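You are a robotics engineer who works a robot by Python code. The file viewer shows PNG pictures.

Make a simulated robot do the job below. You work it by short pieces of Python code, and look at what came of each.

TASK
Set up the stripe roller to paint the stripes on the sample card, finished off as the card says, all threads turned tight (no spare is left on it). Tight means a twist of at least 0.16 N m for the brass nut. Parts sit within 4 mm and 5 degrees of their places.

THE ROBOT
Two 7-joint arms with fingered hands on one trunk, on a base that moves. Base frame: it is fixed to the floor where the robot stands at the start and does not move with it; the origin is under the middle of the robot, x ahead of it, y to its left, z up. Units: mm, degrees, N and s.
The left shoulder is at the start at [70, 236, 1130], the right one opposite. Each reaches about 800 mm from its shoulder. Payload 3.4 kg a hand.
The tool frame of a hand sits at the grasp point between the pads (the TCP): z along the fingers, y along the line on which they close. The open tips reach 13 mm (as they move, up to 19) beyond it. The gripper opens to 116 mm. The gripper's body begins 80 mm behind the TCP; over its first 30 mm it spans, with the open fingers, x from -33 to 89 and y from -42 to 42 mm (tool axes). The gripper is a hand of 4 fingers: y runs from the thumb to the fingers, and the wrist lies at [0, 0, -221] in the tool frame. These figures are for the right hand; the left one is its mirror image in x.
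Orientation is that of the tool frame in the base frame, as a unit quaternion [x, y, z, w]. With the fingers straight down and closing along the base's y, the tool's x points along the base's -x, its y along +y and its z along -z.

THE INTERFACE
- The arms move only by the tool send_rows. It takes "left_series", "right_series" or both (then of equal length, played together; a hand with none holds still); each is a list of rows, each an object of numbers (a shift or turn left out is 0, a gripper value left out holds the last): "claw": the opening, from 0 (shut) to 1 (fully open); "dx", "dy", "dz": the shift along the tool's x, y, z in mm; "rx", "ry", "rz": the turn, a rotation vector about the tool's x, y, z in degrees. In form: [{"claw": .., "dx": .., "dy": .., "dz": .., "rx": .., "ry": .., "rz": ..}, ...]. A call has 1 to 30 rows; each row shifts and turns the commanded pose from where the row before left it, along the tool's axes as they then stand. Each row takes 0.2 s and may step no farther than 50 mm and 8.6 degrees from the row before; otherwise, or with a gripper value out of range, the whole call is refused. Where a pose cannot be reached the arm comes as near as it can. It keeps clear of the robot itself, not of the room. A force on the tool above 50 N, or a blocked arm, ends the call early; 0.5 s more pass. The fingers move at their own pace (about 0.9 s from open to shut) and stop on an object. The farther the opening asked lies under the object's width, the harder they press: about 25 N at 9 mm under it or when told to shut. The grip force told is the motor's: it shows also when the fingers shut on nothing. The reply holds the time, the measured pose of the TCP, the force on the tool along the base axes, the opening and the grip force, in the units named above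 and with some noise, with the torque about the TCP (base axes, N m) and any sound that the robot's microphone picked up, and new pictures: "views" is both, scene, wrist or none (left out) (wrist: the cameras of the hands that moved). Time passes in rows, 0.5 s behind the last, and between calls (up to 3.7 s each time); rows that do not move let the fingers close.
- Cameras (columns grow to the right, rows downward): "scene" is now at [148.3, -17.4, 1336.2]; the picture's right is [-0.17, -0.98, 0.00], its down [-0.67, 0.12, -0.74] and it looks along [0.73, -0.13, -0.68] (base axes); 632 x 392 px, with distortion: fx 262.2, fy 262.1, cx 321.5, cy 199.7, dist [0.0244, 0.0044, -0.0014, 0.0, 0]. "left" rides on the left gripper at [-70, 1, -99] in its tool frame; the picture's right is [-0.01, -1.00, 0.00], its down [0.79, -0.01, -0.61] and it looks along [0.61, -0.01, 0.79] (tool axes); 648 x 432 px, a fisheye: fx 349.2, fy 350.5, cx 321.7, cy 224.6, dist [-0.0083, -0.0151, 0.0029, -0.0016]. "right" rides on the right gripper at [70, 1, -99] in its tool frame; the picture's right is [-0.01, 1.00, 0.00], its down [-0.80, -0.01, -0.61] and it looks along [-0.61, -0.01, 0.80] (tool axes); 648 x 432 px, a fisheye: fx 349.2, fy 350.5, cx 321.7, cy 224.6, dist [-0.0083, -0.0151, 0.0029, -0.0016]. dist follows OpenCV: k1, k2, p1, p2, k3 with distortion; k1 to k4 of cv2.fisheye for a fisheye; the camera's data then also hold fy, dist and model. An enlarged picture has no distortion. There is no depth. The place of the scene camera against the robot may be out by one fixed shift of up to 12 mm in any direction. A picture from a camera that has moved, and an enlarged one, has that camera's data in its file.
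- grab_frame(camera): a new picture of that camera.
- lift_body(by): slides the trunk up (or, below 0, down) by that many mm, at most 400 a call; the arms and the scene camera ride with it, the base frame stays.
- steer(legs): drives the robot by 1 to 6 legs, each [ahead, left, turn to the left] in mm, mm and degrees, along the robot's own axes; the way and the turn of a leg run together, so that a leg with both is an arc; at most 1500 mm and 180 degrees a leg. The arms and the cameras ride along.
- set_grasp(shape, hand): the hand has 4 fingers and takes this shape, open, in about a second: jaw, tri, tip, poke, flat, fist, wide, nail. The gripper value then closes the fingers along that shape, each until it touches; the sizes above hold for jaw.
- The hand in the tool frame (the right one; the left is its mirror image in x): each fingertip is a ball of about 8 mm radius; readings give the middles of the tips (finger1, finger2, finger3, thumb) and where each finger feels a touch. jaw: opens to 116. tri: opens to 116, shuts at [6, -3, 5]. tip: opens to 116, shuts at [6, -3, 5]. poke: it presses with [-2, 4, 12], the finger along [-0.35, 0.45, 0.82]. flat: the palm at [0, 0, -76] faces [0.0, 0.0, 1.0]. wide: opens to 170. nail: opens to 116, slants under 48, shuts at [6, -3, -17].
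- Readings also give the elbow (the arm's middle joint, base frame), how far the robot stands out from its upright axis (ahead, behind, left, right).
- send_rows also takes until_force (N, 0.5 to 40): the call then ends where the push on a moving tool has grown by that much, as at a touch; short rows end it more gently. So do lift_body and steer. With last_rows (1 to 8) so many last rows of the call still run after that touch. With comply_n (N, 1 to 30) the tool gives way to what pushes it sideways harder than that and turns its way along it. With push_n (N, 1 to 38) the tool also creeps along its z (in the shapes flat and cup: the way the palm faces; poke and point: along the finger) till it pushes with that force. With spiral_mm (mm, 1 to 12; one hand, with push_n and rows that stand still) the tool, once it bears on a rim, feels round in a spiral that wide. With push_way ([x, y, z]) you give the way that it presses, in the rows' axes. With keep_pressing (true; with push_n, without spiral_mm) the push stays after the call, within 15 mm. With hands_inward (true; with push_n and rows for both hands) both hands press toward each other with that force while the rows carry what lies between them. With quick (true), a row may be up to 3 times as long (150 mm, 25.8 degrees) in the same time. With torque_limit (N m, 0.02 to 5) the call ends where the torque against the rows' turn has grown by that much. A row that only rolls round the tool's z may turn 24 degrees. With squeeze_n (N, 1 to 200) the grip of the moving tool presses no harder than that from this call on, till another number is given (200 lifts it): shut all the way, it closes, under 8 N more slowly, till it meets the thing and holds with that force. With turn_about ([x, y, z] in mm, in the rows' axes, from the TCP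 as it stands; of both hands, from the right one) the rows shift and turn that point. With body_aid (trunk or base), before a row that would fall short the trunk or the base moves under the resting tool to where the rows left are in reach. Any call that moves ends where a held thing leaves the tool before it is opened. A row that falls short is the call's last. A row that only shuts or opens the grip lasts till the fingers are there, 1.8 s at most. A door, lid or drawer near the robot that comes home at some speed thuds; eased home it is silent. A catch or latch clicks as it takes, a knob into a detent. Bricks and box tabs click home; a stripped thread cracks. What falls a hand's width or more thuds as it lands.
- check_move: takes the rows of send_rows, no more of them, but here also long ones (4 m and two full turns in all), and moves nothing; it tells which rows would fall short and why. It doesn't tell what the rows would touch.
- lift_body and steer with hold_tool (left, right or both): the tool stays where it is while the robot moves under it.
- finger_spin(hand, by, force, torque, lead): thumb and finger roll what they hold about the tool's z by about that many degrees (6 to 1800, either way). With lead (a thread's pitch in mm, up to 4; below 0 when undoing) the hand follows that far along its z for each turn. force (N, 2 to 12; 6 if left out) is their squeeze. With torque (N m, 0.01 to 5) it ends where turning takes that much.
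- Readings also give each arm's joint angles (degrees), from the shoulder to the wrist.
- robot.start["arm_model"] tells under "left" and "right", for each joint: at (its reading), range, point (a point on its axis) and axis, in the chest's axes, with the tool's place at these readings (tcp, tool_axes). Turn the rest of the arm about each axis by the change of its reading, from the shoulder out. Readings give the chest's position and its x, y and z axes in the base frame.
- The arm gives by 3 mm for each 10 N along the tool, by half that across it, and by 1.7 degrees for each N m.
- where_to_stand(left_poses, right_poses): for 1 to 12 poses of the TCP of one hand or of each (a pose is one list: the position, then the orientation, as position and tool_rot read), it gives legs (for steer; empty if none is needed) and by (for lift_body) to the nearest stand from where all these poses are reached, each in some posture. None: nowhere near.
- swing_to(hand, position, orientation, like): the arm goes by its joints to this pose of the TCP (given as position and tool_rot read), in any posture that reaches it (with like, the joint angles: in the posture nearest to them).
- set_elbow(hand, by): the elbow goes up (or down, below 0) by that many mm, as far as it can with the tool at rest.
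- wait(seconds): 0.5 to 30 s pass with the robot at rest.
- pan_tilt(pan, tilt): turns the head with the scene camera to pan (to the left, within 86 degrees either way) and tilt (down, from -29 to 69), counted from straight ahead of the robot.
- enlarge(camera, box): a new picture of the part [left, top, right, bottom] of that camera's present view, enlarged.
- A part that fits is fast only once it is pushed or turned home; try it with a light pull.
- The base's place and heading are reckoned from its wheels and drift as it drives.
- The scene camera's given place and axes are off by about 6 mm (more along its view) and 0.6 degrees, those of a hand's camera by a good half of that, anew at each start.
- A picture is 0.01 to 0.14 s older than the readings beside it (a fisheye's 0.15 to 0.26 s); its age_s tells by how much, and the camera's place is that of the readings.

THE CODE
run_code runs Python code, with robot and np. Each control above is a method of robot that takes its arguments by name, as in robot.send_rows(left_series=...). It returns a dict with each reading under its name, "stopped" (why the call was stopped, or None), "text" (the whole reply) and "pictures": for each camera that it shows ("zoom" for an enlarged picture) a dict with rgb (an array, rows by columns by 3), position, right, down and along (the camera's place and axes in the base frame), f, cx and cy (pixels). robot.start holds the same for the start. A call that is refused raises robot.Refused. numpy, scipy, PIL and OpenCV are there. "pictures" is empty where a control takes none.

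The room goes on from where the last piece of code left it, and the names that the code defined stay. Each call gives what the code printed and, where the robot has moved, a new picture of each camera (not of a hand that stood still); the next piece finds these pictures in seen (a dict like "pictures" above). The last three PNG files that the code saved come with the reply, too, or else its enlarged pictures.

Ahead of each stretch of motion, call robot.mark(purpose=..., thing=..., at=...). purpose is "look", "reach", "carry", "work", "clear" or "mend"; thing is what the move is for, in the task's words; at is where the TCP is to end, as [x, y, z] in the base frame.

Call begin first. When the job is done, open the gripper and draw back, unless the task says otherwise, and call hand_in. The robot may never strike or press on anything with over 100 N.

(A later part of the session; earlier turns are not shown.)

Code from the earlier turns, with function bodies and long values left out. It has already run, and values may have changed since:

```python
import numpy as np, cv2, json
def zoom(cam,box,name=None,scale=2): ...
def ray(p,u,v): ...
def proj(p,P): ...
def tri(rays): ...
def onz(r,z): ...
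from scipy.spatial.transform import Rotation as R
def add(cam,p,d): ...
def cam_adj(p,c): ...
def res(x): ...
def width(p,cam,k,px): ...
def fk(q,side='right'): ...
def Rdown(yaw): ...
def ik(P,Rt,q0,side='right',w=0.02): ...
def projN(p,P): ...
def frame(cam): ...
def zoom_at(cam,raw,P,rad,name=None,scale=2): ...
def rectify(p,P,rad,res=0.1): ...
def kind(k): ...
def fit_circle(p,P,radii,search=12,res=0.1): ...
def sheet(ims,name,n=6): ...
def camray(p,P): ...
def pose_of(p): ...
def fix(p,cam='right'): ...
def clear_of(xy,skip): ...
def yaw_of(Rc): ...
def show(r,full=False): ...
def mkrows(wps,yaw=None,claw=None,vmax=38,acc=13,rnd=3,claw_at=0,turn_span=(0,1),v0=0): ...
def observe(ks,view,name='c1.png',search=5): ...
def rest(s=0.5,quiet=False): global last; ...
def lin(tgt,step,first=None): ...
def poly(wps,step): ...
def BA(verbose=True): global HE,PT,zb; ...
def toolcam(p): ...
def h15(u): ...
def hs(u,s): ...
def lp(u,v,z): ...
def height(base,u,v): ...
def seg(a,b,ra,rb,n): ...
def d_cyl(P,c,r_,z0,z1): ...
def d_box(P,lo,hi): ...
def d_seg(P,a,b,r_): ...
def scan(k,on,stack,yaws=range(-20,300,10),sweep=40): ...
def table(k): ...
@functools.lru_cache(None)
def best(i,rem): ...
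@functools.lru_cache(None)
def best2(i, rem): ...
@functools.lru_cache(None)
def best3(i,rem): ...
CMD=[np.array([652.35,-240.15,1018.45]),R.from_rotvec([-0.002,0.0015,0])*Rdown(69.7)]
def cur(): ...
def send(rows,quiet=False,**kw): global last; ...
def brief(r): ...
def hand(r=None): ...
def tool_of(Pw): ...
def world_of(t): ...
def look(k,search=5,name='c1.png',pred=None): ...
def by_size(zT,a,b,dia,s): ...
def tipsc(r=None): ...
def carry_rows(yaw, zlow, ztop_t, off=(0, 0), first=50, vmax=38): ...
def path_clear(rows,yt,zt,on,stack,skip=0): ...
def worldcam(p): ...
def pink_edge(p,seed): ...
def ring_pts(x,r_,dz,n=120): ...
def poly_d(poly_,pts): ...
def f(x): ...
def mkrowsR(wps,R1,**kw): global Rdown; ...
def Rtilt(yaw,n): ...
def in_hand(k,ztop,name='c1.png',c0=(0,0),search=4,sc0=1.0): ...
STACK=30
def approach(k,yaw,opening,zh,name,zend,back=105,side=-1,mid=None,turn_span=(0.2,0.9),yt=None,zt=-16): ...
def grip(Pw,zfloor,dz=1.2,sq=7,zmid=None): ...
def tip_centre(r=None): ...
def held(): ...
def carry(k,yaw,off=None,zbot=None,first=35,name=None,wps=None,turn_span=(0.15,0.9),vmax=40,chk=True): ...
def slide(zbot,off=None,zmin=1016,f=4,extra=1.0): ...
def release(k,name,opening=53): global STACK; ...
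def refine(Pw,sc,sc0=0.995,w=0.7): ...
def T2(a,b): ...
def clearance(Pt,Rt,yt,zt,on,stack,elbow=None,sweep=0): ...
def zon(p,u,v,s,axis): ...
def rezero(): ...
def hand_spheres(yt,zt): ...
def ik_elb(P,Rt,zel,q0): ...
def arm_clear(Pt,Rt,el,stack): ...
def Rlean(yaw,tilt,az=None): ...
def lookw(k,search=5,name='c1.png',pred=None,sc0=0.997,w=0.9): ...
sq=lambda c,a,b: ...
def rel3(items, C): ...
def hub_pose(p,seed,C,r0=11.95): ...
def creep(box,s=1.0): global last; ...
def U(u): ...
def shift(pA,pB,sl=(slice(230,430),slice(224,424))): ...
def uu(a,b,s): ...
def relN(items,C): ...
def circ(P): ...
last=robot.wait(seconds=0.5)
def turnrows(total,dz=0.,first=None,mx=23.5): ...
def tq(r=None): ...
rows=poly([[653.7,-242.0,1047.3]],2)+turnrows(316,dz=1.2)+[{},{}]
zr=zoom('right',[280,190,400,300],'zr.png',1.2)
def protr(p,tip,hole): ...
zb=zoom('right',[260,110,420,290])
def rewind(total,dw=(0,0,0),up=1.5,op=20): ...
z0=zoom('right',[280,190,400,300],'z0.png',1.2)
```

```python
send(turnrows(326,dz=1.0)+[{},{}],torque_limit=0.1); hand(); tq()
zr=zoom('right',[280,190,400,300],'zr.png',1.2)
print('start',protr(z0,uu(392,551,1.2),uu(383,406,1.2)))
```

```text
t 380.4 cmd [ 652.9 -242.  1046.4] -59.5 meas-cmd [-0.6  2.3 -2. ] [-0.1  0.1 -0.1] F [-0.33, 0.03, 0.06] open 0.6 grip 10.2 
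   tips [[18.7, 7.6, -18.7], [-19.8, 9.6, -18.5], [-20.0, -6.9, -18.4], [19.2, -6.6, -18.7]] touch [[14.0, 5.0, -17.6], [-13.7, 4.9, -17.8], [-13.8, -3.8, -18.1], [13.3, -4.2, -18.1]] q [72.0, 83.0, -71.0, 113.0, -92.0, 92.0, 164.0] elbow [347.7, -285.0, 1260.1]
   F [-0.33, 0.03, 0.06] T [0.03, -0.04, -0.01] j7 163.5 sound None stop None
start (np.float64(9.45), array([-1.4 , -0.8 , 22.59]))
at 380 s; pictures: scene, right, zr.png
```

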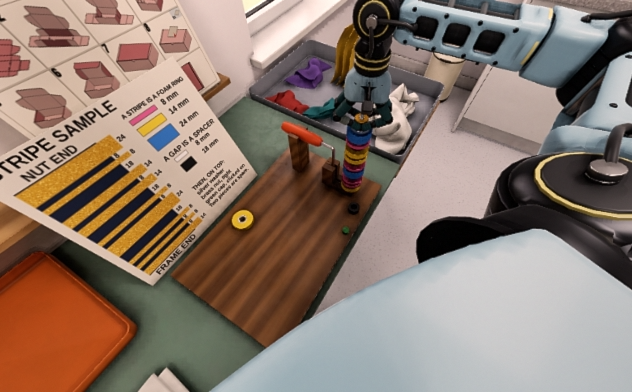

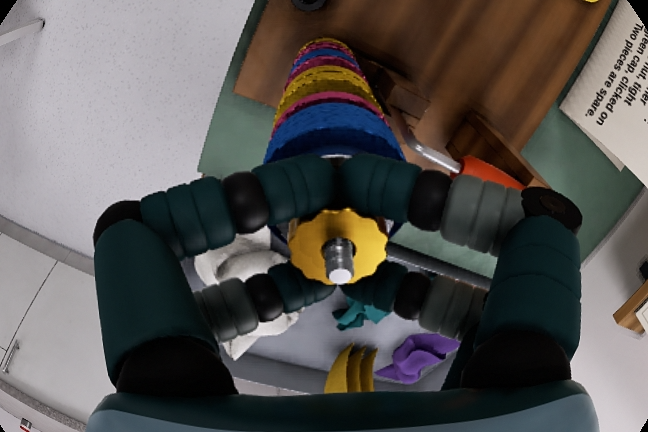

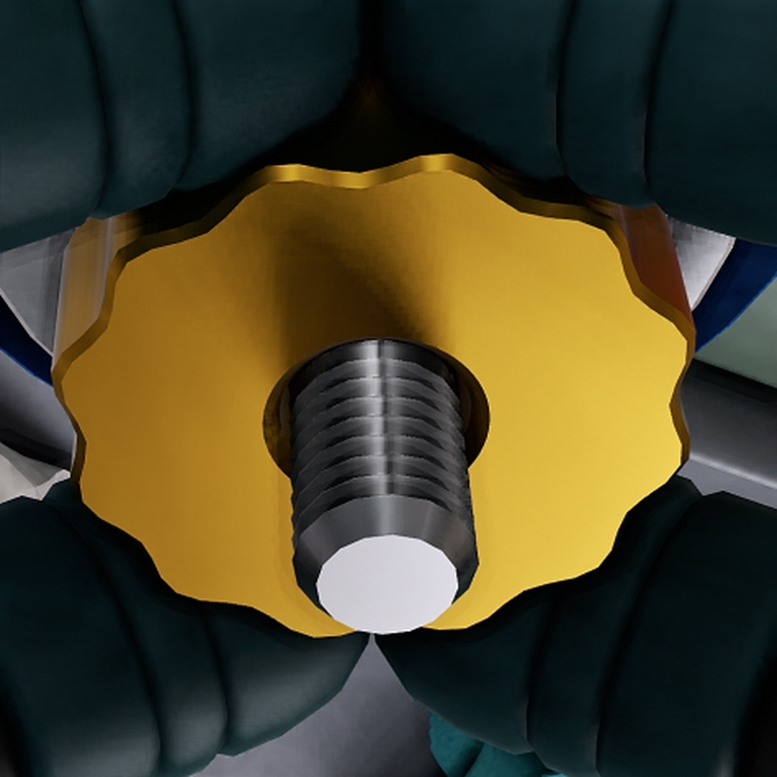

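```python
print('now',protr(zr,uu(387,584,1.2),uu(376,418,1.2)))
send(rewind(326,dw=(-0.2,0,0),up=2.0)+[{},dict(claw=0)]); hand(); tq()
z0=zoom('right',[280,190,400,300],'z0.png',1.2)
if held():
    send(turnrows(326,dz=1.1)+[{},{}],torque_limit=0.1); hand(); tq()
zr=zoom('right',[280,190,400,300],'zr.png',1.2)
```

```text
now (np.float64(10.57), array([-1.4 , -0.43, 23.42]))
t 386.1 cmd [ 652.7 -242.  1048.4] -93.5 meas-cmd [-0.8  4.2 -0.6] [-0.  -0.  -0.1] F [0.21, 0.12, 0.05] open 2.1 grip 8.6 
   tips [[19.0, 7.2, -18.1], [-19.8, 9.6, -18.5], [-18.5, -8.5, -19.1], [18.7, -8.6, -18.6]] touch [[13.7, 4.0, -17.9], [-13.8, 5.7, -18.8], [-12.7, -7.2, -18.9], [14.4, -4.4, -18.5]] q [66.0, 82.0, -65.0, 113.0, -92.0, 93.0, -162.0] elbow [347.5, -282.0, 1258.4]
   F [0.21, 0.12, 0.05] T [-0.03, 0.0, -0.01] j7 -162.5 sound None stop None
t 390.7 cmd [ 652.7 -242.  1047.3] -59.5 meas-cmd [-0.3  1.5 -1.6] [ 0.2 -0.4 -0.1] F [-0.04, -0.1, 0.26] open 0.8 grip 7.1 
   tips [[19.0, 7.2, -18.1], [-19.8, 9.6, -18.5], [-18.5, -8.5, -19.1], [19.3, -6.6, -18.4]] touch [[14.0, 3.3, -18.3], [-14.3, 6.6, -18.3], [-14.3, -6.8, -18.8], [13.7, -4.9, -18.1]] q [67.0, 83.0, -66.0, 113.0, -92.0, 92.0, 163.0] elbow [346.6, -280.9, 1259.9]
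   F [-0.04, -0.1, 0.26] T [0.02, -0.01, 0.03] j7 163.3 sound None stop None
at 391 s; pictures: scene, z0.png, zr.png
```

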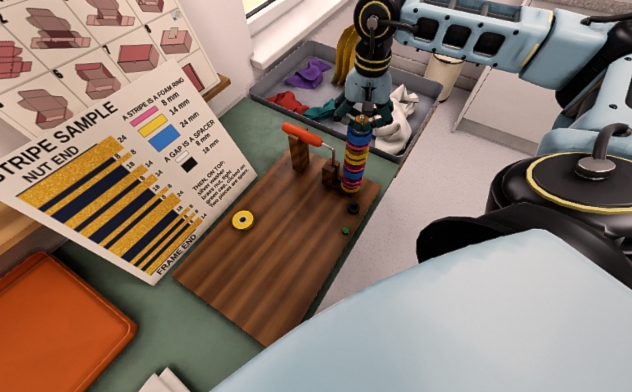

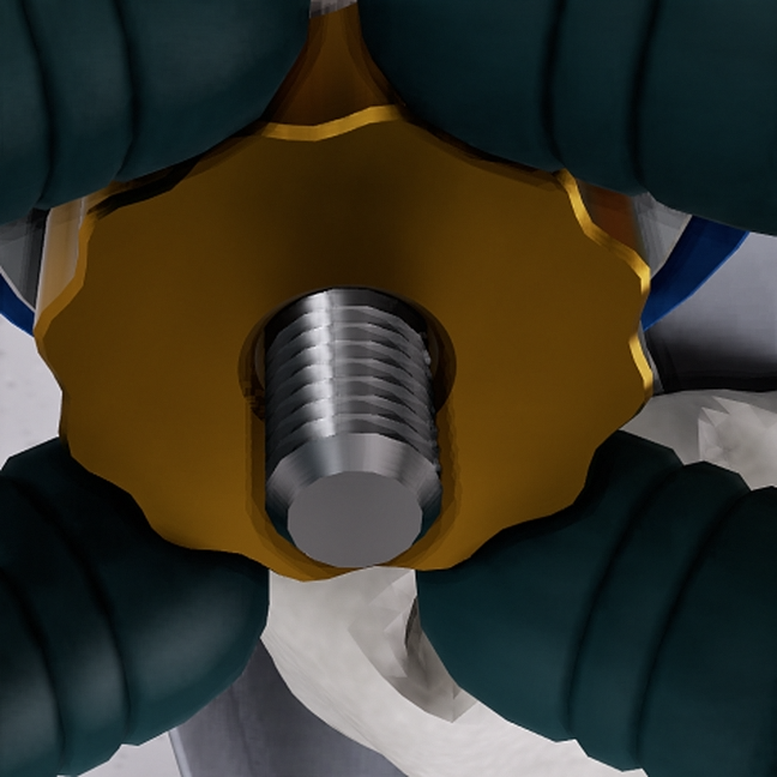

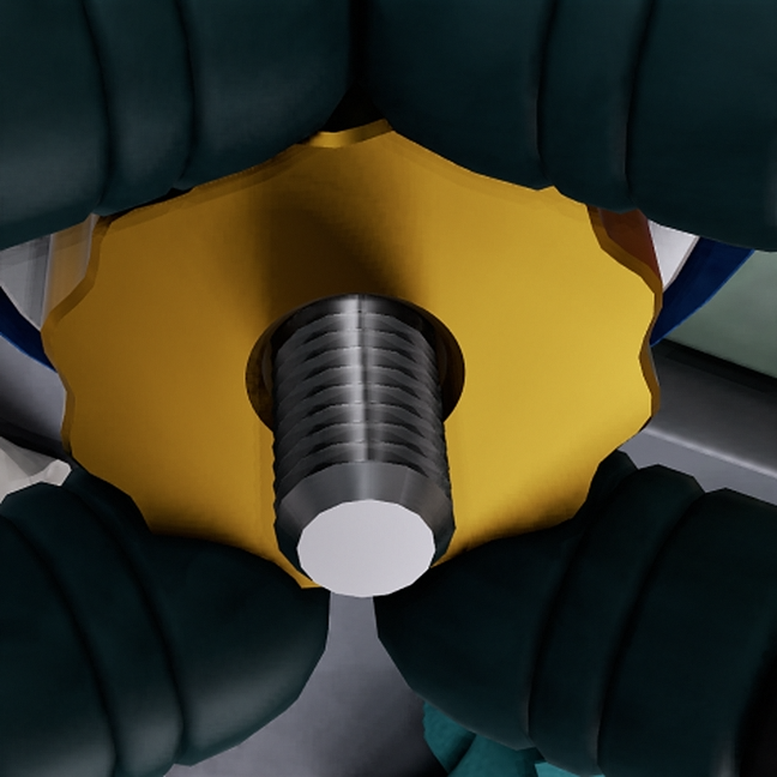

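```python
print('now',protr(zr,uu(366,548,1.2),uu(355,372,1.2)))
send(rewind(326,dw=(0.3,0,0),up=-0.9)+[{},dict(claw=0)]); hand(); tq()
z0=zoom('right',[280,190,400,300],'z0.png',1.2)
def sync_yaw():
    P,Rc=cur(); Rm=R.from_quat(last['right_tool_rot']); a=(Rc.inv()*Rm).as_rotvec()[2]; CMD[1]=Rc*R.from_rotvec([0,0,a])
if held():
    Pk=cur()[0].copy(); j0=last['right_joint angles'][6]
    send(turnrows(326,dz=1.1,mx=12.2)+[{},{}],torque_limit=0.09); hand(); tq()
    if last['stopped']:
        sync_yaw(); CMD[0]=Pk-[0,0,1.1*(last['right_joint angles'][6]-j0)/326]; print(last['stopped'])
zr=zoom('right',[280,190,400,300],'zr.png',1.2)
```

```text
now (np.float64(11.7), array([-1.4 ,  0.43, 20.14]))
t 396.5 cmd [ 653.  -242.  1046.4] -93.5 meas-cmd [-2.2  3.5 -2. ] [-0.  -0.3  0.1] F [0.16, -0.12, 0.02] open 1.7 grip 7.3 
   tips [[18.8, 8.1, -18.3], [-18.9, 8.8, -17.8], [-19.0, -7.6, -18.0], [19.0, -8.0, -17.2]] touch [[12.3, 5.6, -17.5], [-13.8, 6.9, -17.8], [-13.2, -5.3, -18.0], [14.6, -5.6, -18.1]] q [67.0, 83.0, -66.0, 114.0, -92.0, 91.0, -163.0] elbow [346.3, -280.9, 1259.4]
   F [0.16, -0.12, 0.02] T [-0.03, 0.01, 0.04] j7 -162.7 sound None stop None
t 403.5 cmd [ 653.  -242.  1045.3] -59.5 meas-cmd [-1.3  1.1 -0.2] [ 0.1 -0.3  0.2] F [0.21, -0.27, -0.08] open 1.0 grip 9.5 
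   tips [[19.5, 7.4, -18.3], [-18.9, 8.8, -17.8], [-18.2, -7.3, -19.4], [18.5, -6.6, -17.7]] touch [[14.2, 4.1, -18.2], [-14.1, 6.5, -17.2], [-14.4, -5.7, -19.5], [14.3, -5.1, -18.3]] q [67.0, 82.0, -67.0, 113.0, -92.0, 92.0, 163.0] elbow [345.2, -280.5, 1256.6]
   F [0.21, -0.27, -0.08] T [-0.01, 0.02, -0.02] j7 163.1 sound None stop None
at 404 s; pictures: scene, z0.png, zr.png
```

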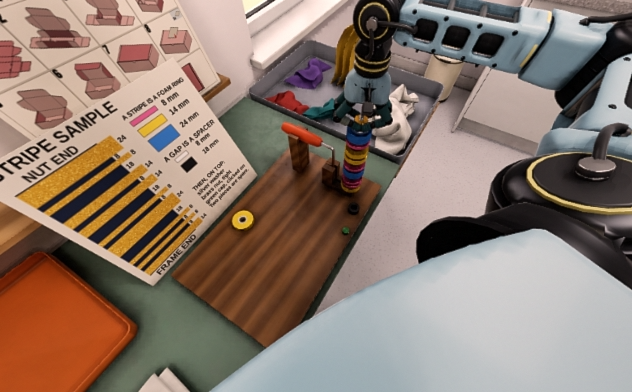

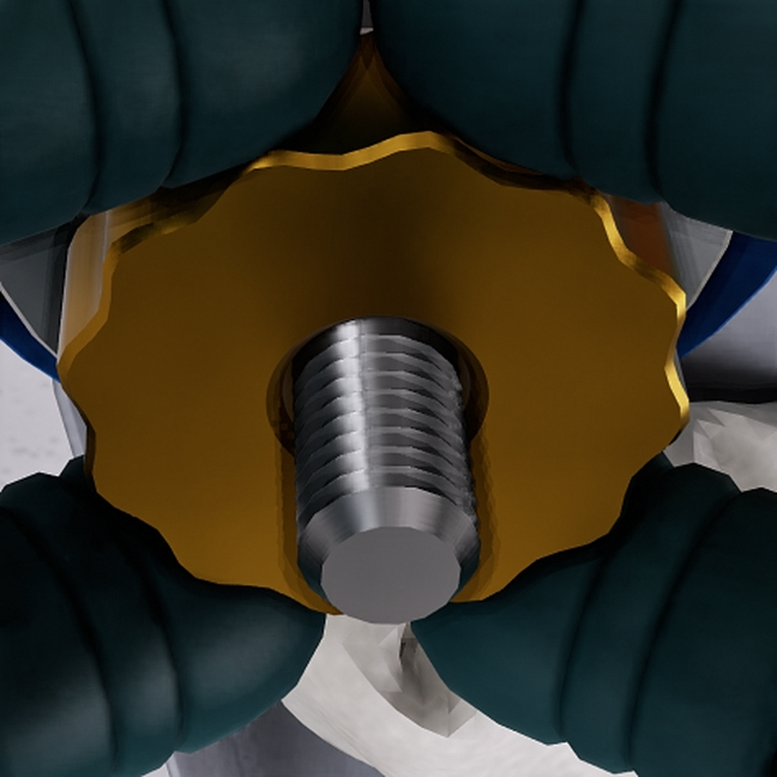

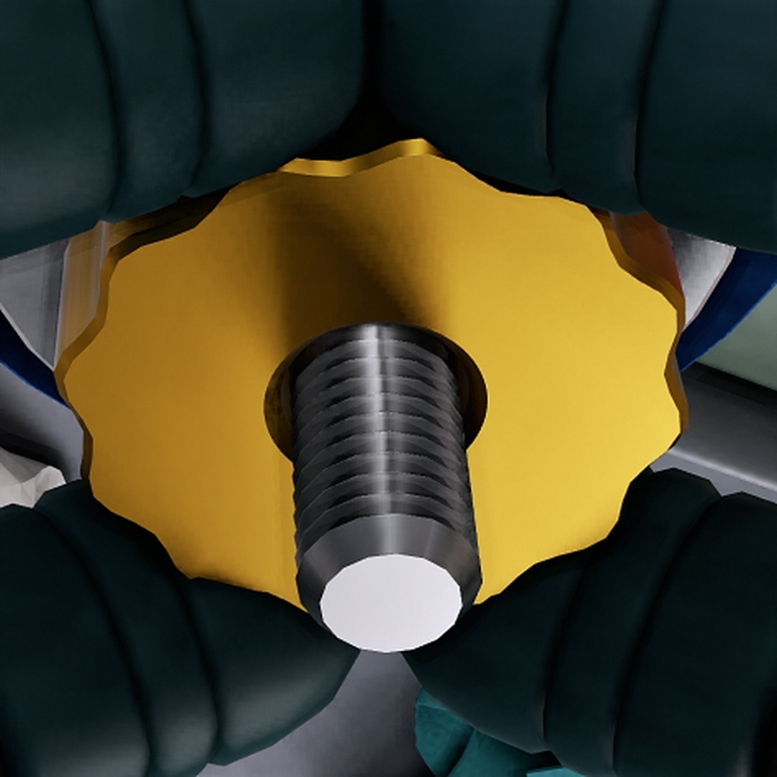

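```python
print('now',protr(zr,uu(391,603,1.2),uu(376,402,1.2)))
send(rewind(326,dw=(0,0,0),up=0.9)+[{},dict(claw=0)]); hand(); tq()
z0=zoom('right',[280,190,400,300],'z0.png',1.2)
if held():
    Pk=cur()[0].copy(); j0=last['right_joint angles'][6]
    send(turnrows(326,dz=1.0,mx=12.2)+[{},{}],torque_limit=0.09); hand(); tq()
    if last['stopped']:
        sync_yaw(); CMD[0]=Pk-[0,0,1.0*(last['right_joint angles'][6]-j0)/326]; print(last['stopped'])
zr=zoom('right',[280,190,400,300],'zr.png',1.2)
```

```text
now (np.float64(12.79), array([-1.4 , -0.48, 22.3 ]))
t 409.1 cmd [ 653.  -242.  1046.2] -93.5 meas-cmd [-1.9  2.2 -0.5] [ 0.3 -0.2 -0.1] F [0.18, 0.04, 0.19] open 3.7 grip 10.0 
   tips [[19.1, 7.7, -19.0], [-19.0, 9.1, -19.3], [-18.4, -7.9, -19.1], [18.8, -8.1, -18.3]] touch [[13.1, 5.6, -19.0], [-14.8, 6.1, -18.7], [-13.1, -6.3, -18.5], [13.9, -6.3, -18.3]] q [65.0, 83.0, -64.0, 113.0, -92.0, 92.0, -163.0] elbow [345.3, -278.9, 1255.7]
   F [0.18, 0.04, 0.19] T [-0.01, 0.02, 0.01] j7 -162.9 sound None stop None
t 412.4 cmd [ 653.  -242.  1045.2] -59.5 meas-cmd [-1.2  2.7 -1.5] [   0.3    0.9 -177. ] F [0.6, -0.9, -0.8] open 0.4 grip 10.2 | STOP stopped in row 15 (right hand): the torque grew by the amount asked; t
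   tips [[19.8, 5.9, -19.7], [-18.6, 6.8, -20.2], [-19.3, -6.5, -20.2], [18.7, -6.1, -18.9]] touch [[13.3, 4.4, -20.1], [-13.7, 4.8, -17.2], [-14.0, -4.9, -19.9], [14.0, -5.2, -17.8]] q [60.0, 82.0, -59.0, 113.0, -93.0, 93.0, -20.0] elbow [343.6, -278.7, 1252.0]
   F [0.6, -0.9, -0.8] T [0.03, 0.0, -0.29] j7 -20.2 sound None stop stopped in row 15 (right hand): the torque grew by the amount asked; the commanded pose is now the measured one
stopped in row 15 (right hand): the torque grew by the amount asked; the commanded pose is now the measured one
at 412 s; pictures: scene, right, z0.png, zr.png
```

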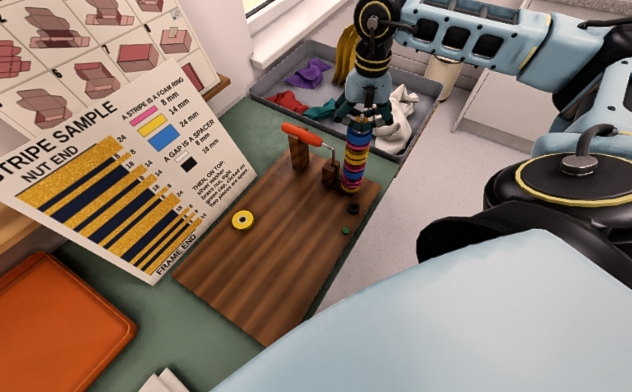

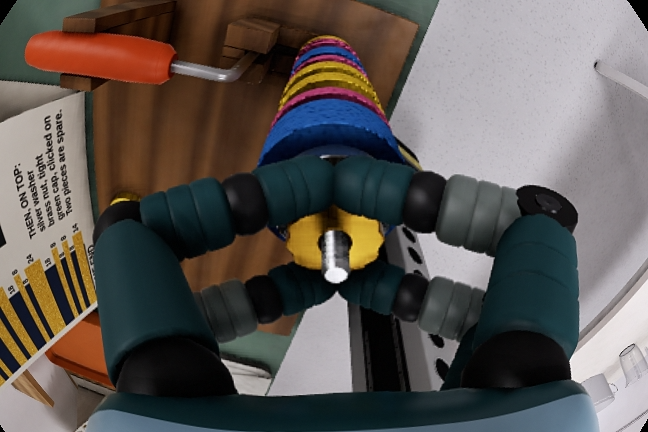

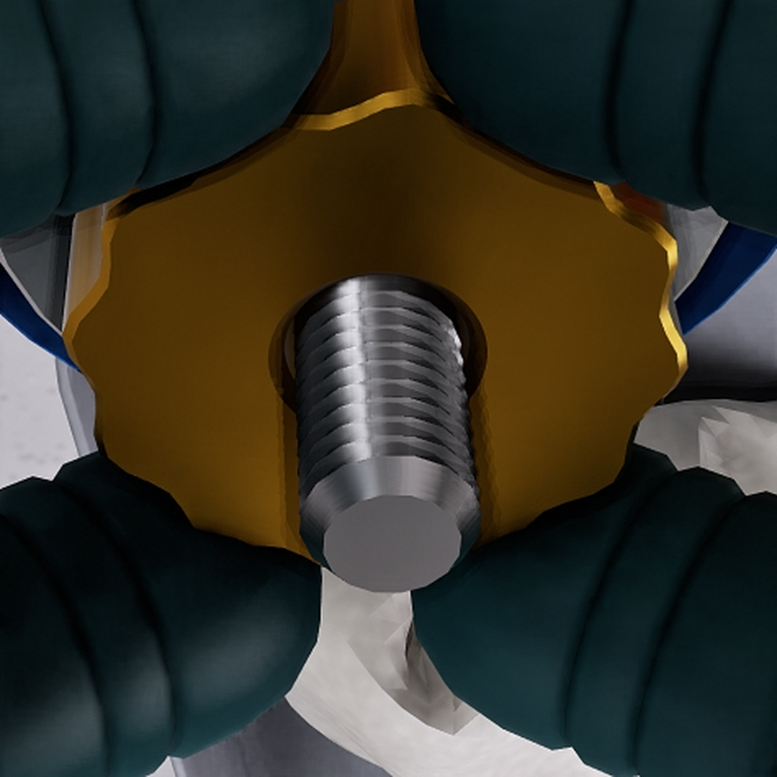

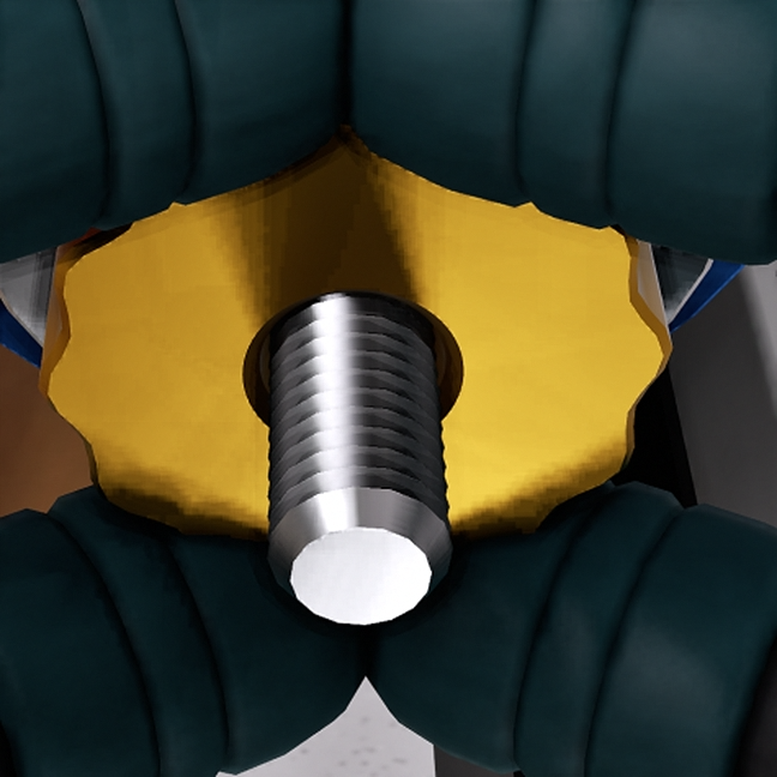

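```python
t=last['text']; print(t[:200]); print(t[t.find('right_position'):]); print([k for k in last.keys()])
print('now',protr(zr,uu(361,576,1.2),uu(354,370,1.2)))
```

```text
clock: 412.4
left_position: [927.4, 237.9, 1353.7]
left_tool_rot: [0.143, 0.99, 0.001, -0.001]
left_wrist_force: [-0.5, 0.3, 0.1]
left_ft_torque: [0.03, 0.01, 0.0]
left_opening: 116.1
left_grasp_force
right_position: [651.8, -239.3, 1043.7]
right_tool_rot: [0.881, -0.473, -0.001, -0.005]
right_wrist_force: [0.6, -0.9, -0.8]
right_ft_torque: [0.03, 0.0, -0.29]
right_opening: 0.4
right_grasp_force: 10.2
right_shape: nail
right_fingertips: [[19.8, 5.9, -19.7], [-18.6, 6.8, -20.2], [-19.3, -6.5, -20.2], [18.7, -6.1, -18.9]]
right_touch: [[13.3, 4.4, -20.1], [-13.7, 4.8, -17.2], [-14.0, -4.9, -19.9], [14.0, -5.2, -17.8]]
right_joint angles: [60.1, 82.1, -58.7, 113.2, -92.7, 92.7, -20.2]
right_elbow: [343.6, -278.7, 1252.0]
right joints allow a turn about the tool's z of: [190.0, -150.0]
trunk travel left (down, up): [-778.0, 162.0]
robot x, y, heading: [365.2, 237.7, -16.3]
stands out: [636.0, 263.0, 335.0, 571.0]
chest position: [367.1, 237.0, 1271.8]
chest axes: [[0.9588, -0.2842, -0.0032], [0.2842, 0.9588, 0.0016], [0.0026, -0.0025, 1.0]]
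head pan, tilt: [-35.9, 58.0]
stopped in row 15 (right hand): the torque grew by the amount asked; the commanded pose is now the measured one
['stopped', 'text', 'clock', 'left_position', 'left_tool_rot', 'left_wrist_force', 'left_ft_torque', 'left_opening', 'left_grasp_force', 'left_shape', 'left_fingertips', 'left_joint angles', 'left_elbow', 'right_position', 'right_tool_rot', 'right_wrist_force', 'right_ft_torque', 'right_opening', 'right_grasp_force', 'right_shape', 'right_fingertips', 'right_touch', 'right_joint angles', 'right_elbow', "right joints allow a turn about the tool's z of", 'trunk travel left (down, up)', 'robot x, y, heading', 'stands out', 'chest position', 'chest axes', 'head pan, tilt', 'stopped in row 15 (right hand)', 'pictures']
now (np.float64(13.52), array([-1.4 ,  0.47, 19.99]))
at 412 s; pictures: none, as the robot has not moved
```

```python
last=robot.wait(seconds=0.5); tq(); T0=last['right_ft_torque'][2]
zA=zoom('right',[280,190,400,300],'z0.png',1.2)
lim=float(np.clip(0.23-T0,0.15,0.55)); print('limit',lim)
Pk=cur()[0].copy(); j0=last['right_joint angles'][6]
send([dict(rz=1.0)]*30,torque_limit=lim); hand(); tq(); sync_yaw(); CMD[0]=Pk
zr=zoom('right',[280,190,400,300],'zr.png',1.2)
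```

```text
F [0.54, -0.58, -0.32] T [0.04, -0.04, -0.26] j7 -20.5 sound None stop None
limit 0.49
t 418.2 cmd [ 653.  -242.  1045.8] 123.5 meas-cmd [-0.9  3.9 -3. ] [  0.4   0.  -13.3] F [0.1, 0.8, -1.0] open 0.0 grip 9.6 | STOP stopped in row 16 (right hand): the torque grew by the amount asked; t
   tips [[18.6, 4.4, -19.9], [-18.7, 6.0, -19.4], [-19.2, -4.0, -19.2], [18.6, -5.1, -18.1]] touch [[14.3, 3.3, -17.6], [-14.4, 3.3, -19.5], [-14.0, -4.1, -16.7], [14.7, -2.5, -18.4]] q [60.0, 82.0, -58.0, 113.0, -93.0, 93.0, -7.0] elbow [345.7, -280.5, 1251.8]
   F [0.1, 0.8, -1.0] T [-0.04, 0.01, 0.36] j7 -6.7 sound None stop stopped in row 16 (right hand): the torque grew by the amount asked; the commanded pose is now the measured one
at 418 s; pictures: scene, right, z0.png, zr.png
```

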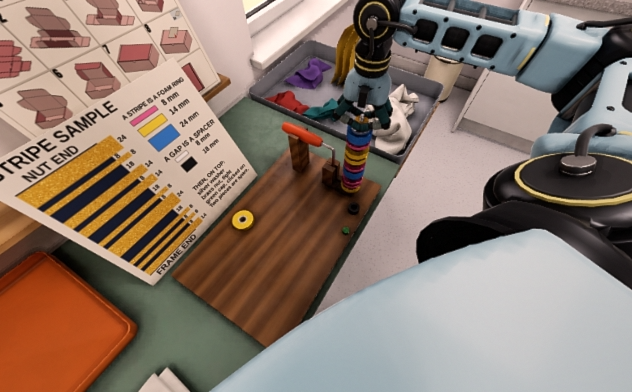

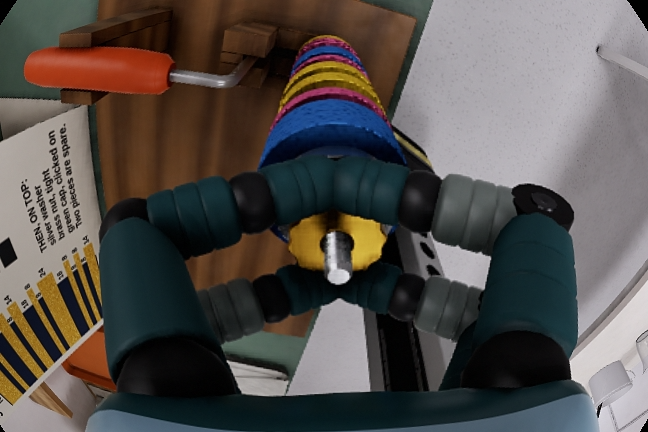

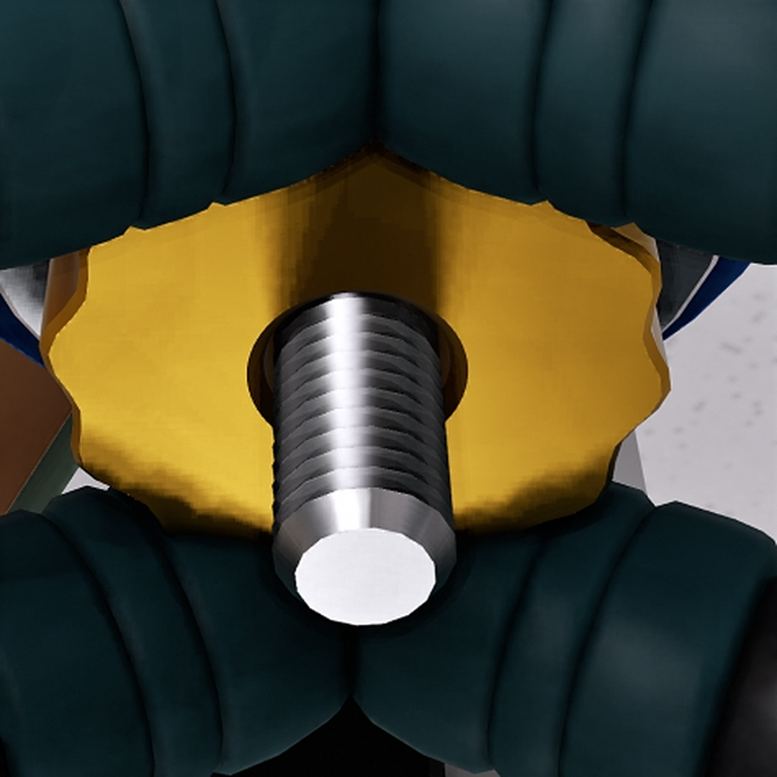

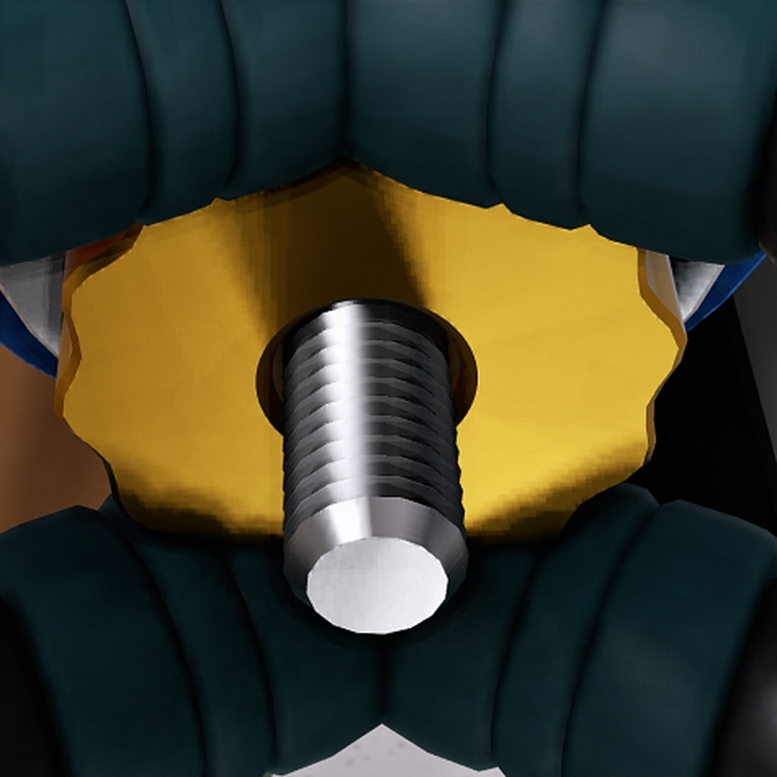

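```python
P,Rc=cur(); yaw=np.degrees(np.arctan2(*Rc.apply([1,0,0])[[1,0]]))-180; print('yaw',yaw%360, P)
robot.mark(purpose='clear',thing='brass nut',at=[653.0,-242.0,1090.0])
send([dict(claw=30/116)]); hand(); tq()
Pcap=np.array([585.2,-119.5,816.]); YC=110.
Ph=np.r_[Pcap[:2]-Rdown(YC).apply([19,0,0])[:2],826.]
rows=mkrows([[653,-242,1100],[600,-130,1100],[Ph[0],Ph[1],900],Ph],yaw=YC,vmax=38,acc=11)
print(Ph,len(rows),path_clear(rows,23,-17,['Kd'],STACK,skip=4))
print(robot.check_move(right_series=rows)['text'][:200])
Pp,Rp=cur()
for r_ in rows[:8]:
    Pp=Pp+Rp.apply([r_['dx'],r_['dy'],r_['dz']]); Rp=Rp*R.from_rotvec(np.radians([r_['rx'],r_['ry'],r_['rz']])); print(Pp.round(1))
zr=zoom('right',[260,150,420,310],'zr.png',1.3)
zs=zoom('scene',[340,85,390,135],'zs.png',1.3)
zl=zoom('left',[606,165,646,205],'zl.png',1.3)
```

```text
yaw 110.20381647709468 [ 652.99986925 -241.99982946 1045.76226994]
t 420.0 cmd [ 653.  -242.  1045.8] 110.2 meas-cmd [-2.1  1.4 -2.8] [ 0.5 -0.1 -0.7] F [0.07, 0.1, -0.02] open 30.3 grip 0.1 
   tips [[19.3, 22.7, -18.6], [-19.8, 23.5, -17.5], [-19.6, -23.2, -17.1], [19.8, -23.4, -16.6]] touch None q [60.0, 82.0, -58.0, 113.0, -93.0, 93.0, -6.0] elbow [345.7, -280.5, 1251.8]
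   F [0.07, 0.1, -0.02] T [0.0, 0.01, 0.01] j7 -6.2 sound None stop None
[ 578.70161728 -101.64584021  826.        ] 15 (27.9, 'stack', [586.0, -112.0, 972.0])
every row is in reach
right fingertips at the last pose, as now bent (base frame): [[564.0, -122.0, 842.0], [551.0, -87.0, 841.0], [595.0, -71.0, 841.0], [607.0, -107.0, 841.0]]
[ 653. -242. 1052.]
[ 653.  -242.  1068.8]
[ 648.3 -232.1 1092.4]
[ 633.4 -200.5 1099.6]
[ 617.9 -167.9 1098.9]
[ 603.3 -138.2 1086.4]
[ 595.7 -124.7 1054.3]
[ 591.4 -118.5 1019. ]
at 420 s; pictures: scene, right, zr.png, zs.png, zl.png
```

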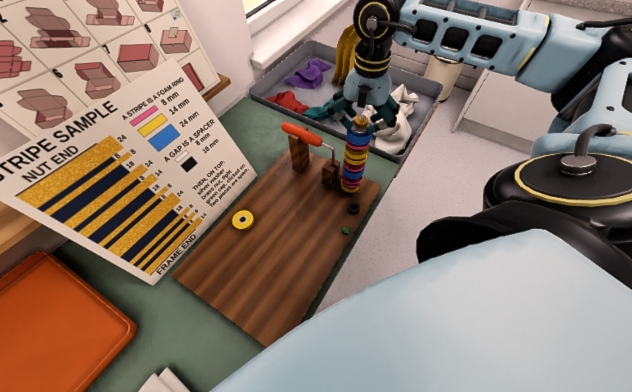

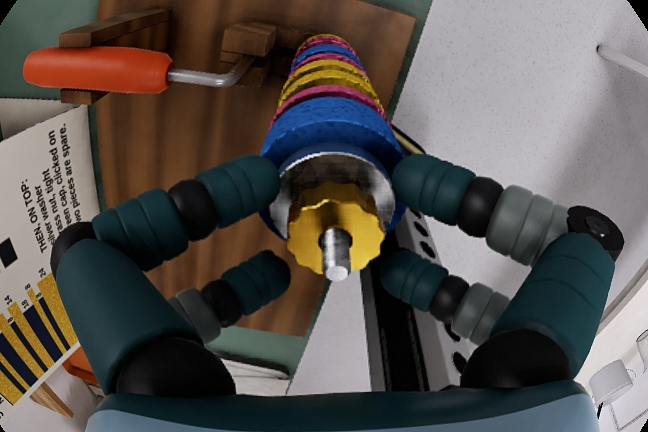

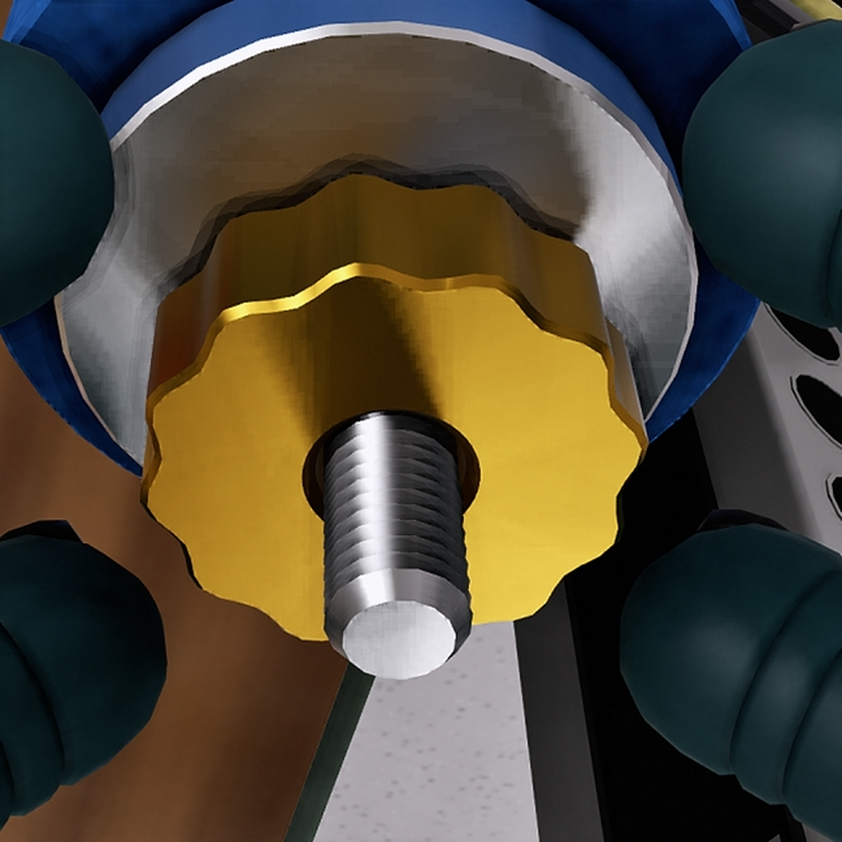

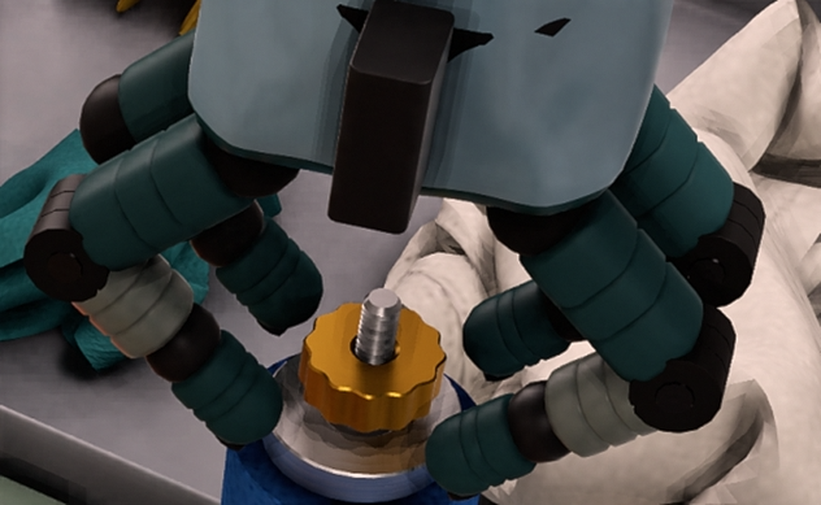

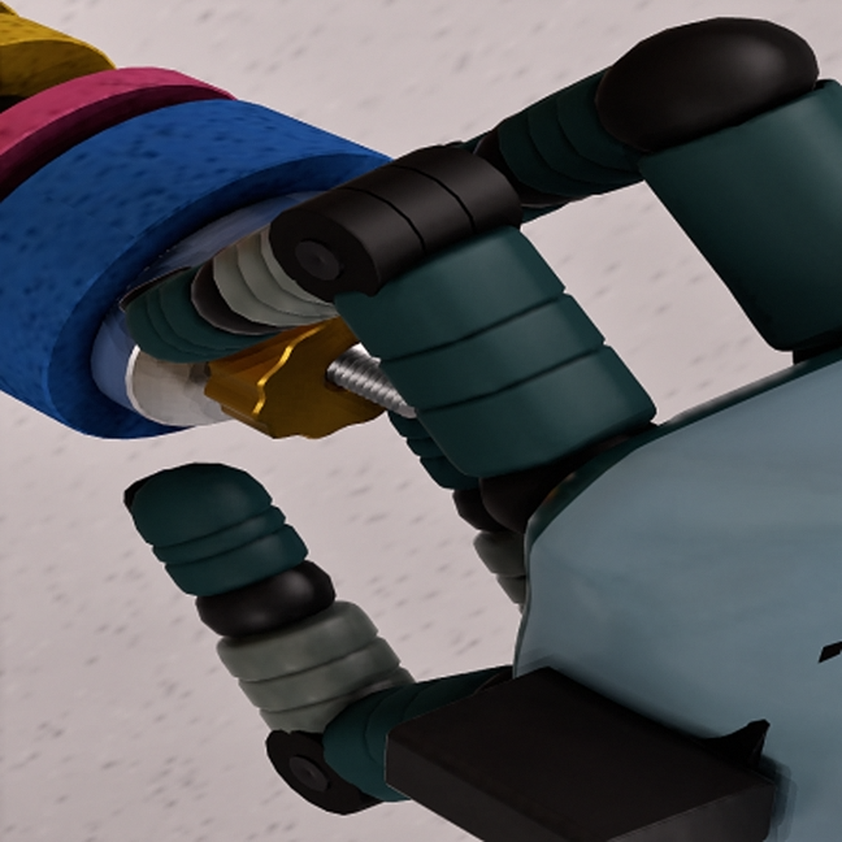

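```python
CMD[0][2]-=1.7; CMD[1]=Rdown(109.6)
rows=mkrows([[653,-242,1098],[600,-130,1098],[Ph[0],Ph[1],900],Ph],yaw=YC,vmax=38,acc=11)
robot.mark(purpose='reach',thing='green cap',at=[Ph[0],Ph[1],795.0])
send(rows+[{},{}]); hand()
zr=zoom('right',[270,70,410,210],'zr.png',1.3)
zs=zoom('scene',[315,195,375,250],'zs.png',1.3)
```

```text
t 423.5 cmd [ 578.7 -101.6  826. ] 110.0 meas-cmd [ 1.   4.  -0.5] [ 0.5  0.1 -0. ] F [0.27, 0.1, -0.7] open 30.3 grip 0.0 
   tips [[19.3, 22.7, -18.6], [-19.8, 23.5, -17.5], [-19.6, -23.2, -17.1], [19.8, -23.4, -16.6]] touch None q [36.0, 71.0, -79.0, 124.0, -129.0, 67.0, 23.0] elbow [361.3, -266.1, 1183.7]
at 423 s; pictures: scene, right, zr.png, zs.png
```

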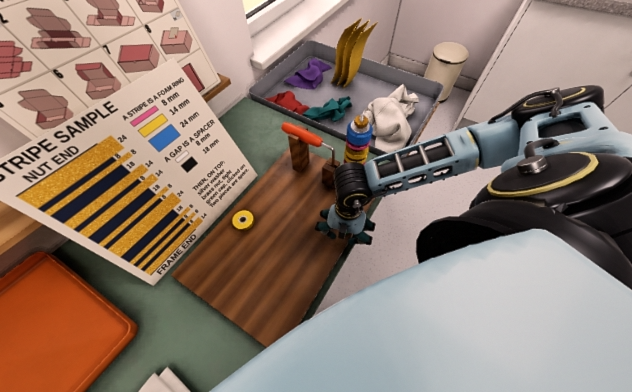

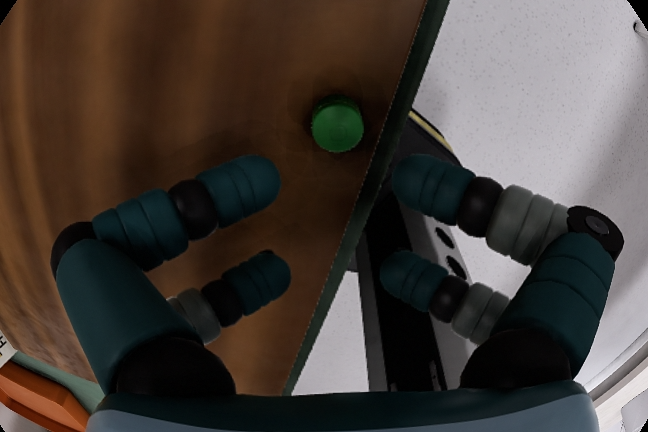

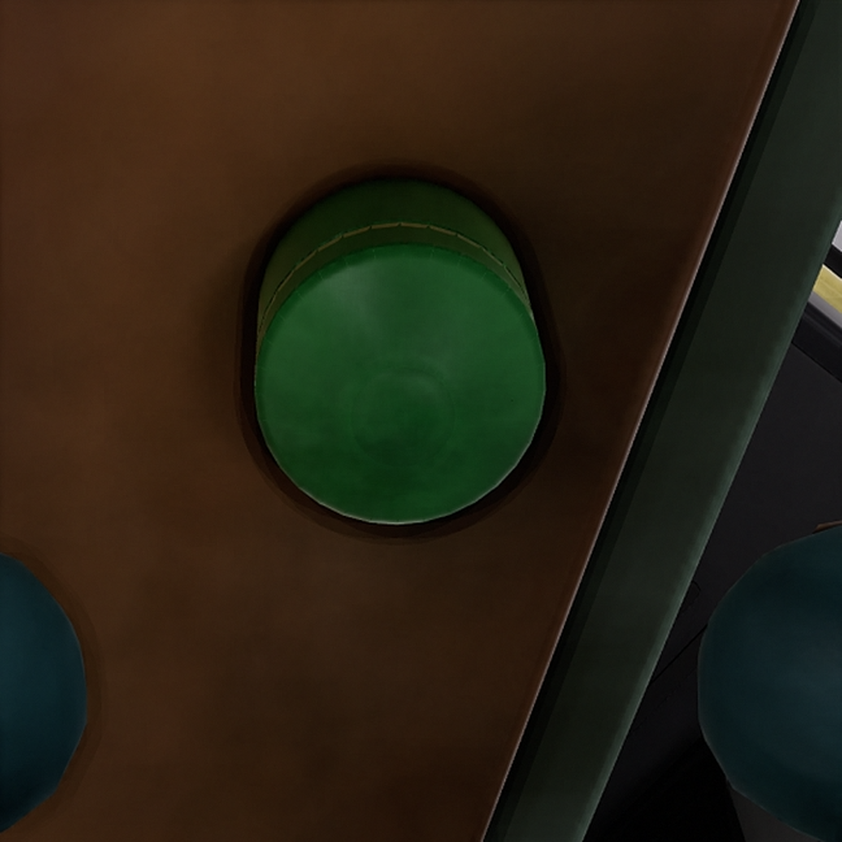

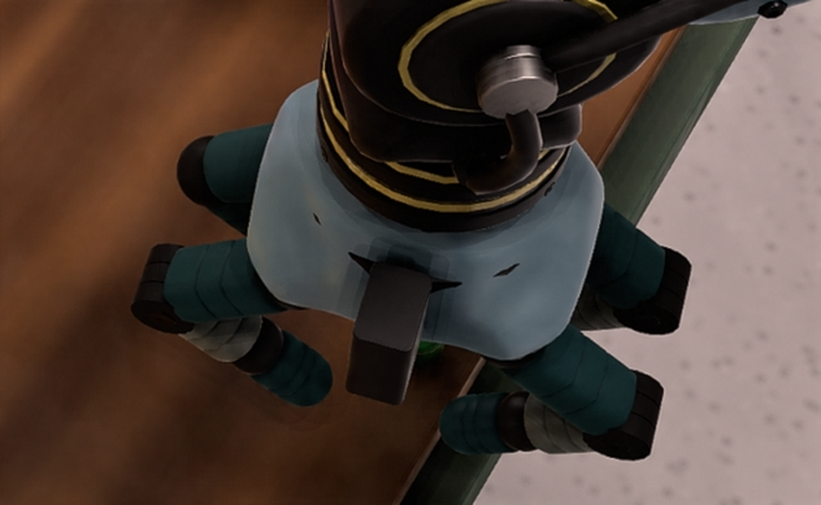

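```python
wr=worldcam(zr)
rim=[(256,385),(270,320),(320,268),(400,245),(470,260),(525,310),(545,378),(525,455),(470,506),(400,522),(330,506),(275,455)]
for z in (812,814,816,818):
    c,r_=circ(np.array([onz(ray(wr,*uu(a,b,1.3)),z) for a,b in rim])); 
    b0=onz(ray(wr,*uu(400,179,1.3)),800)
    print(z,c.round(2),round(r_,2),'tool',cur()[1].inv().apply(np.r_[c,z]-cur()[0]).round(1),'foot radius',np.linalg.norm(b0[:2]-c).round(2))
zs2=zoom('scene',[343,105,378,135],'zs.png',1.3)
zl2=zoom('left',[608,166,638,196],'zl.png',1.3)
```

```text
812 [ 584.5  -121.89] 9.03 tool [21.   1.5 14. ] foot radius 9.2
814 [ 584.87 -122.62] 8.87 tool [21.8  1.4 12. ] foot radius 8.39
816 [ 585.24 -123.36] 8.71 tool [22.6  1.3 10. ] foot radius 7.58
818 [ 585.61 -124.1 ] 8.55 tool [23.5  1.2  8. ] foot radius 6.77
at 423 s; pictures: zs.png, zl.png
```

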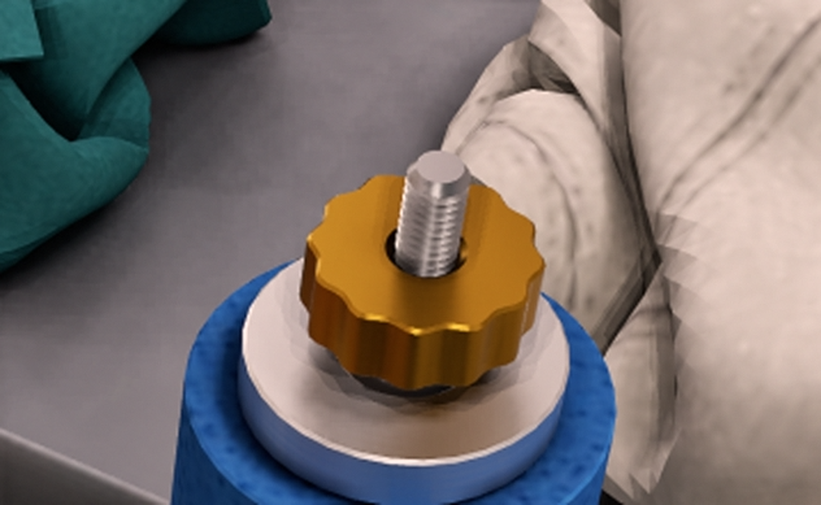

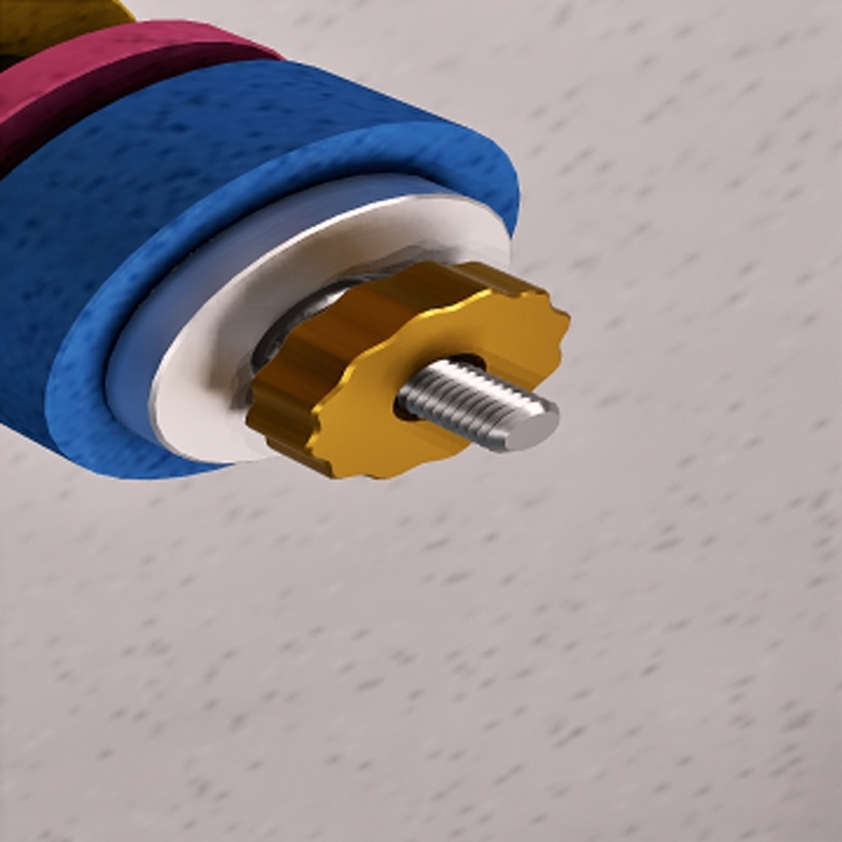

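```python
Pcap=np.array([584.6,-122.1,812.5]); Pg=Pcap[:2]-Rdown(YC).apply([18.6,0.3,0])[:2]; print(Pg)
rows=mkrows([[Pg[0],Pg[1],808],[Pg[0],Pg[1],798]],vmax=8,acc=4)
send(rows); 
send(poly([[Pg[0],Pg[1],787]],2),until_force=2.5); hand()
last=robot.wait(seconds=0.5); tq()
zr=zoom('right',[270,110,410,250],'zr.png',1.3)
```

```text
[ 578.52033312 -104.51911121]
t 425.2 cmd [ 578.5 -104.5  798. ] 110.0 meas-cmd [-1.3  5.5 -0.8] [ 0.5  0.1 -0. ] F [0.4, -0.5, 0.6] open 30.3 grip 0.1 
t 427.0 cmd [ 578.5 -104.5  791.7] 110.0 meas-cmd [-0.5  4.9 -0. ] [ 0.3 -0.1 -0. ] F [-0.6, 0.2, 0.1] open 30.3 grip 0.0 | STOP stopped in row 6 (right hand): the force on the tool changed by as muc
   tips [[19.3, 22.7, -18.6], [-19.8, 23.5, -17.5], [-19.6, -23.2, -17.1], [19.8, -23.4, -16.6]] touch None q [33.0, 68.0, -80.0, 118.0, -132.0, 63.0, 22.0] elbow [367.2, -262.2, 1164.9]
   F [-0.33, -0.1, -0.01] T [-0.02, 0.02, -0.01] j7 22.2 sound None stop None
at 428 s; pictures: scene, right, zr.png
```

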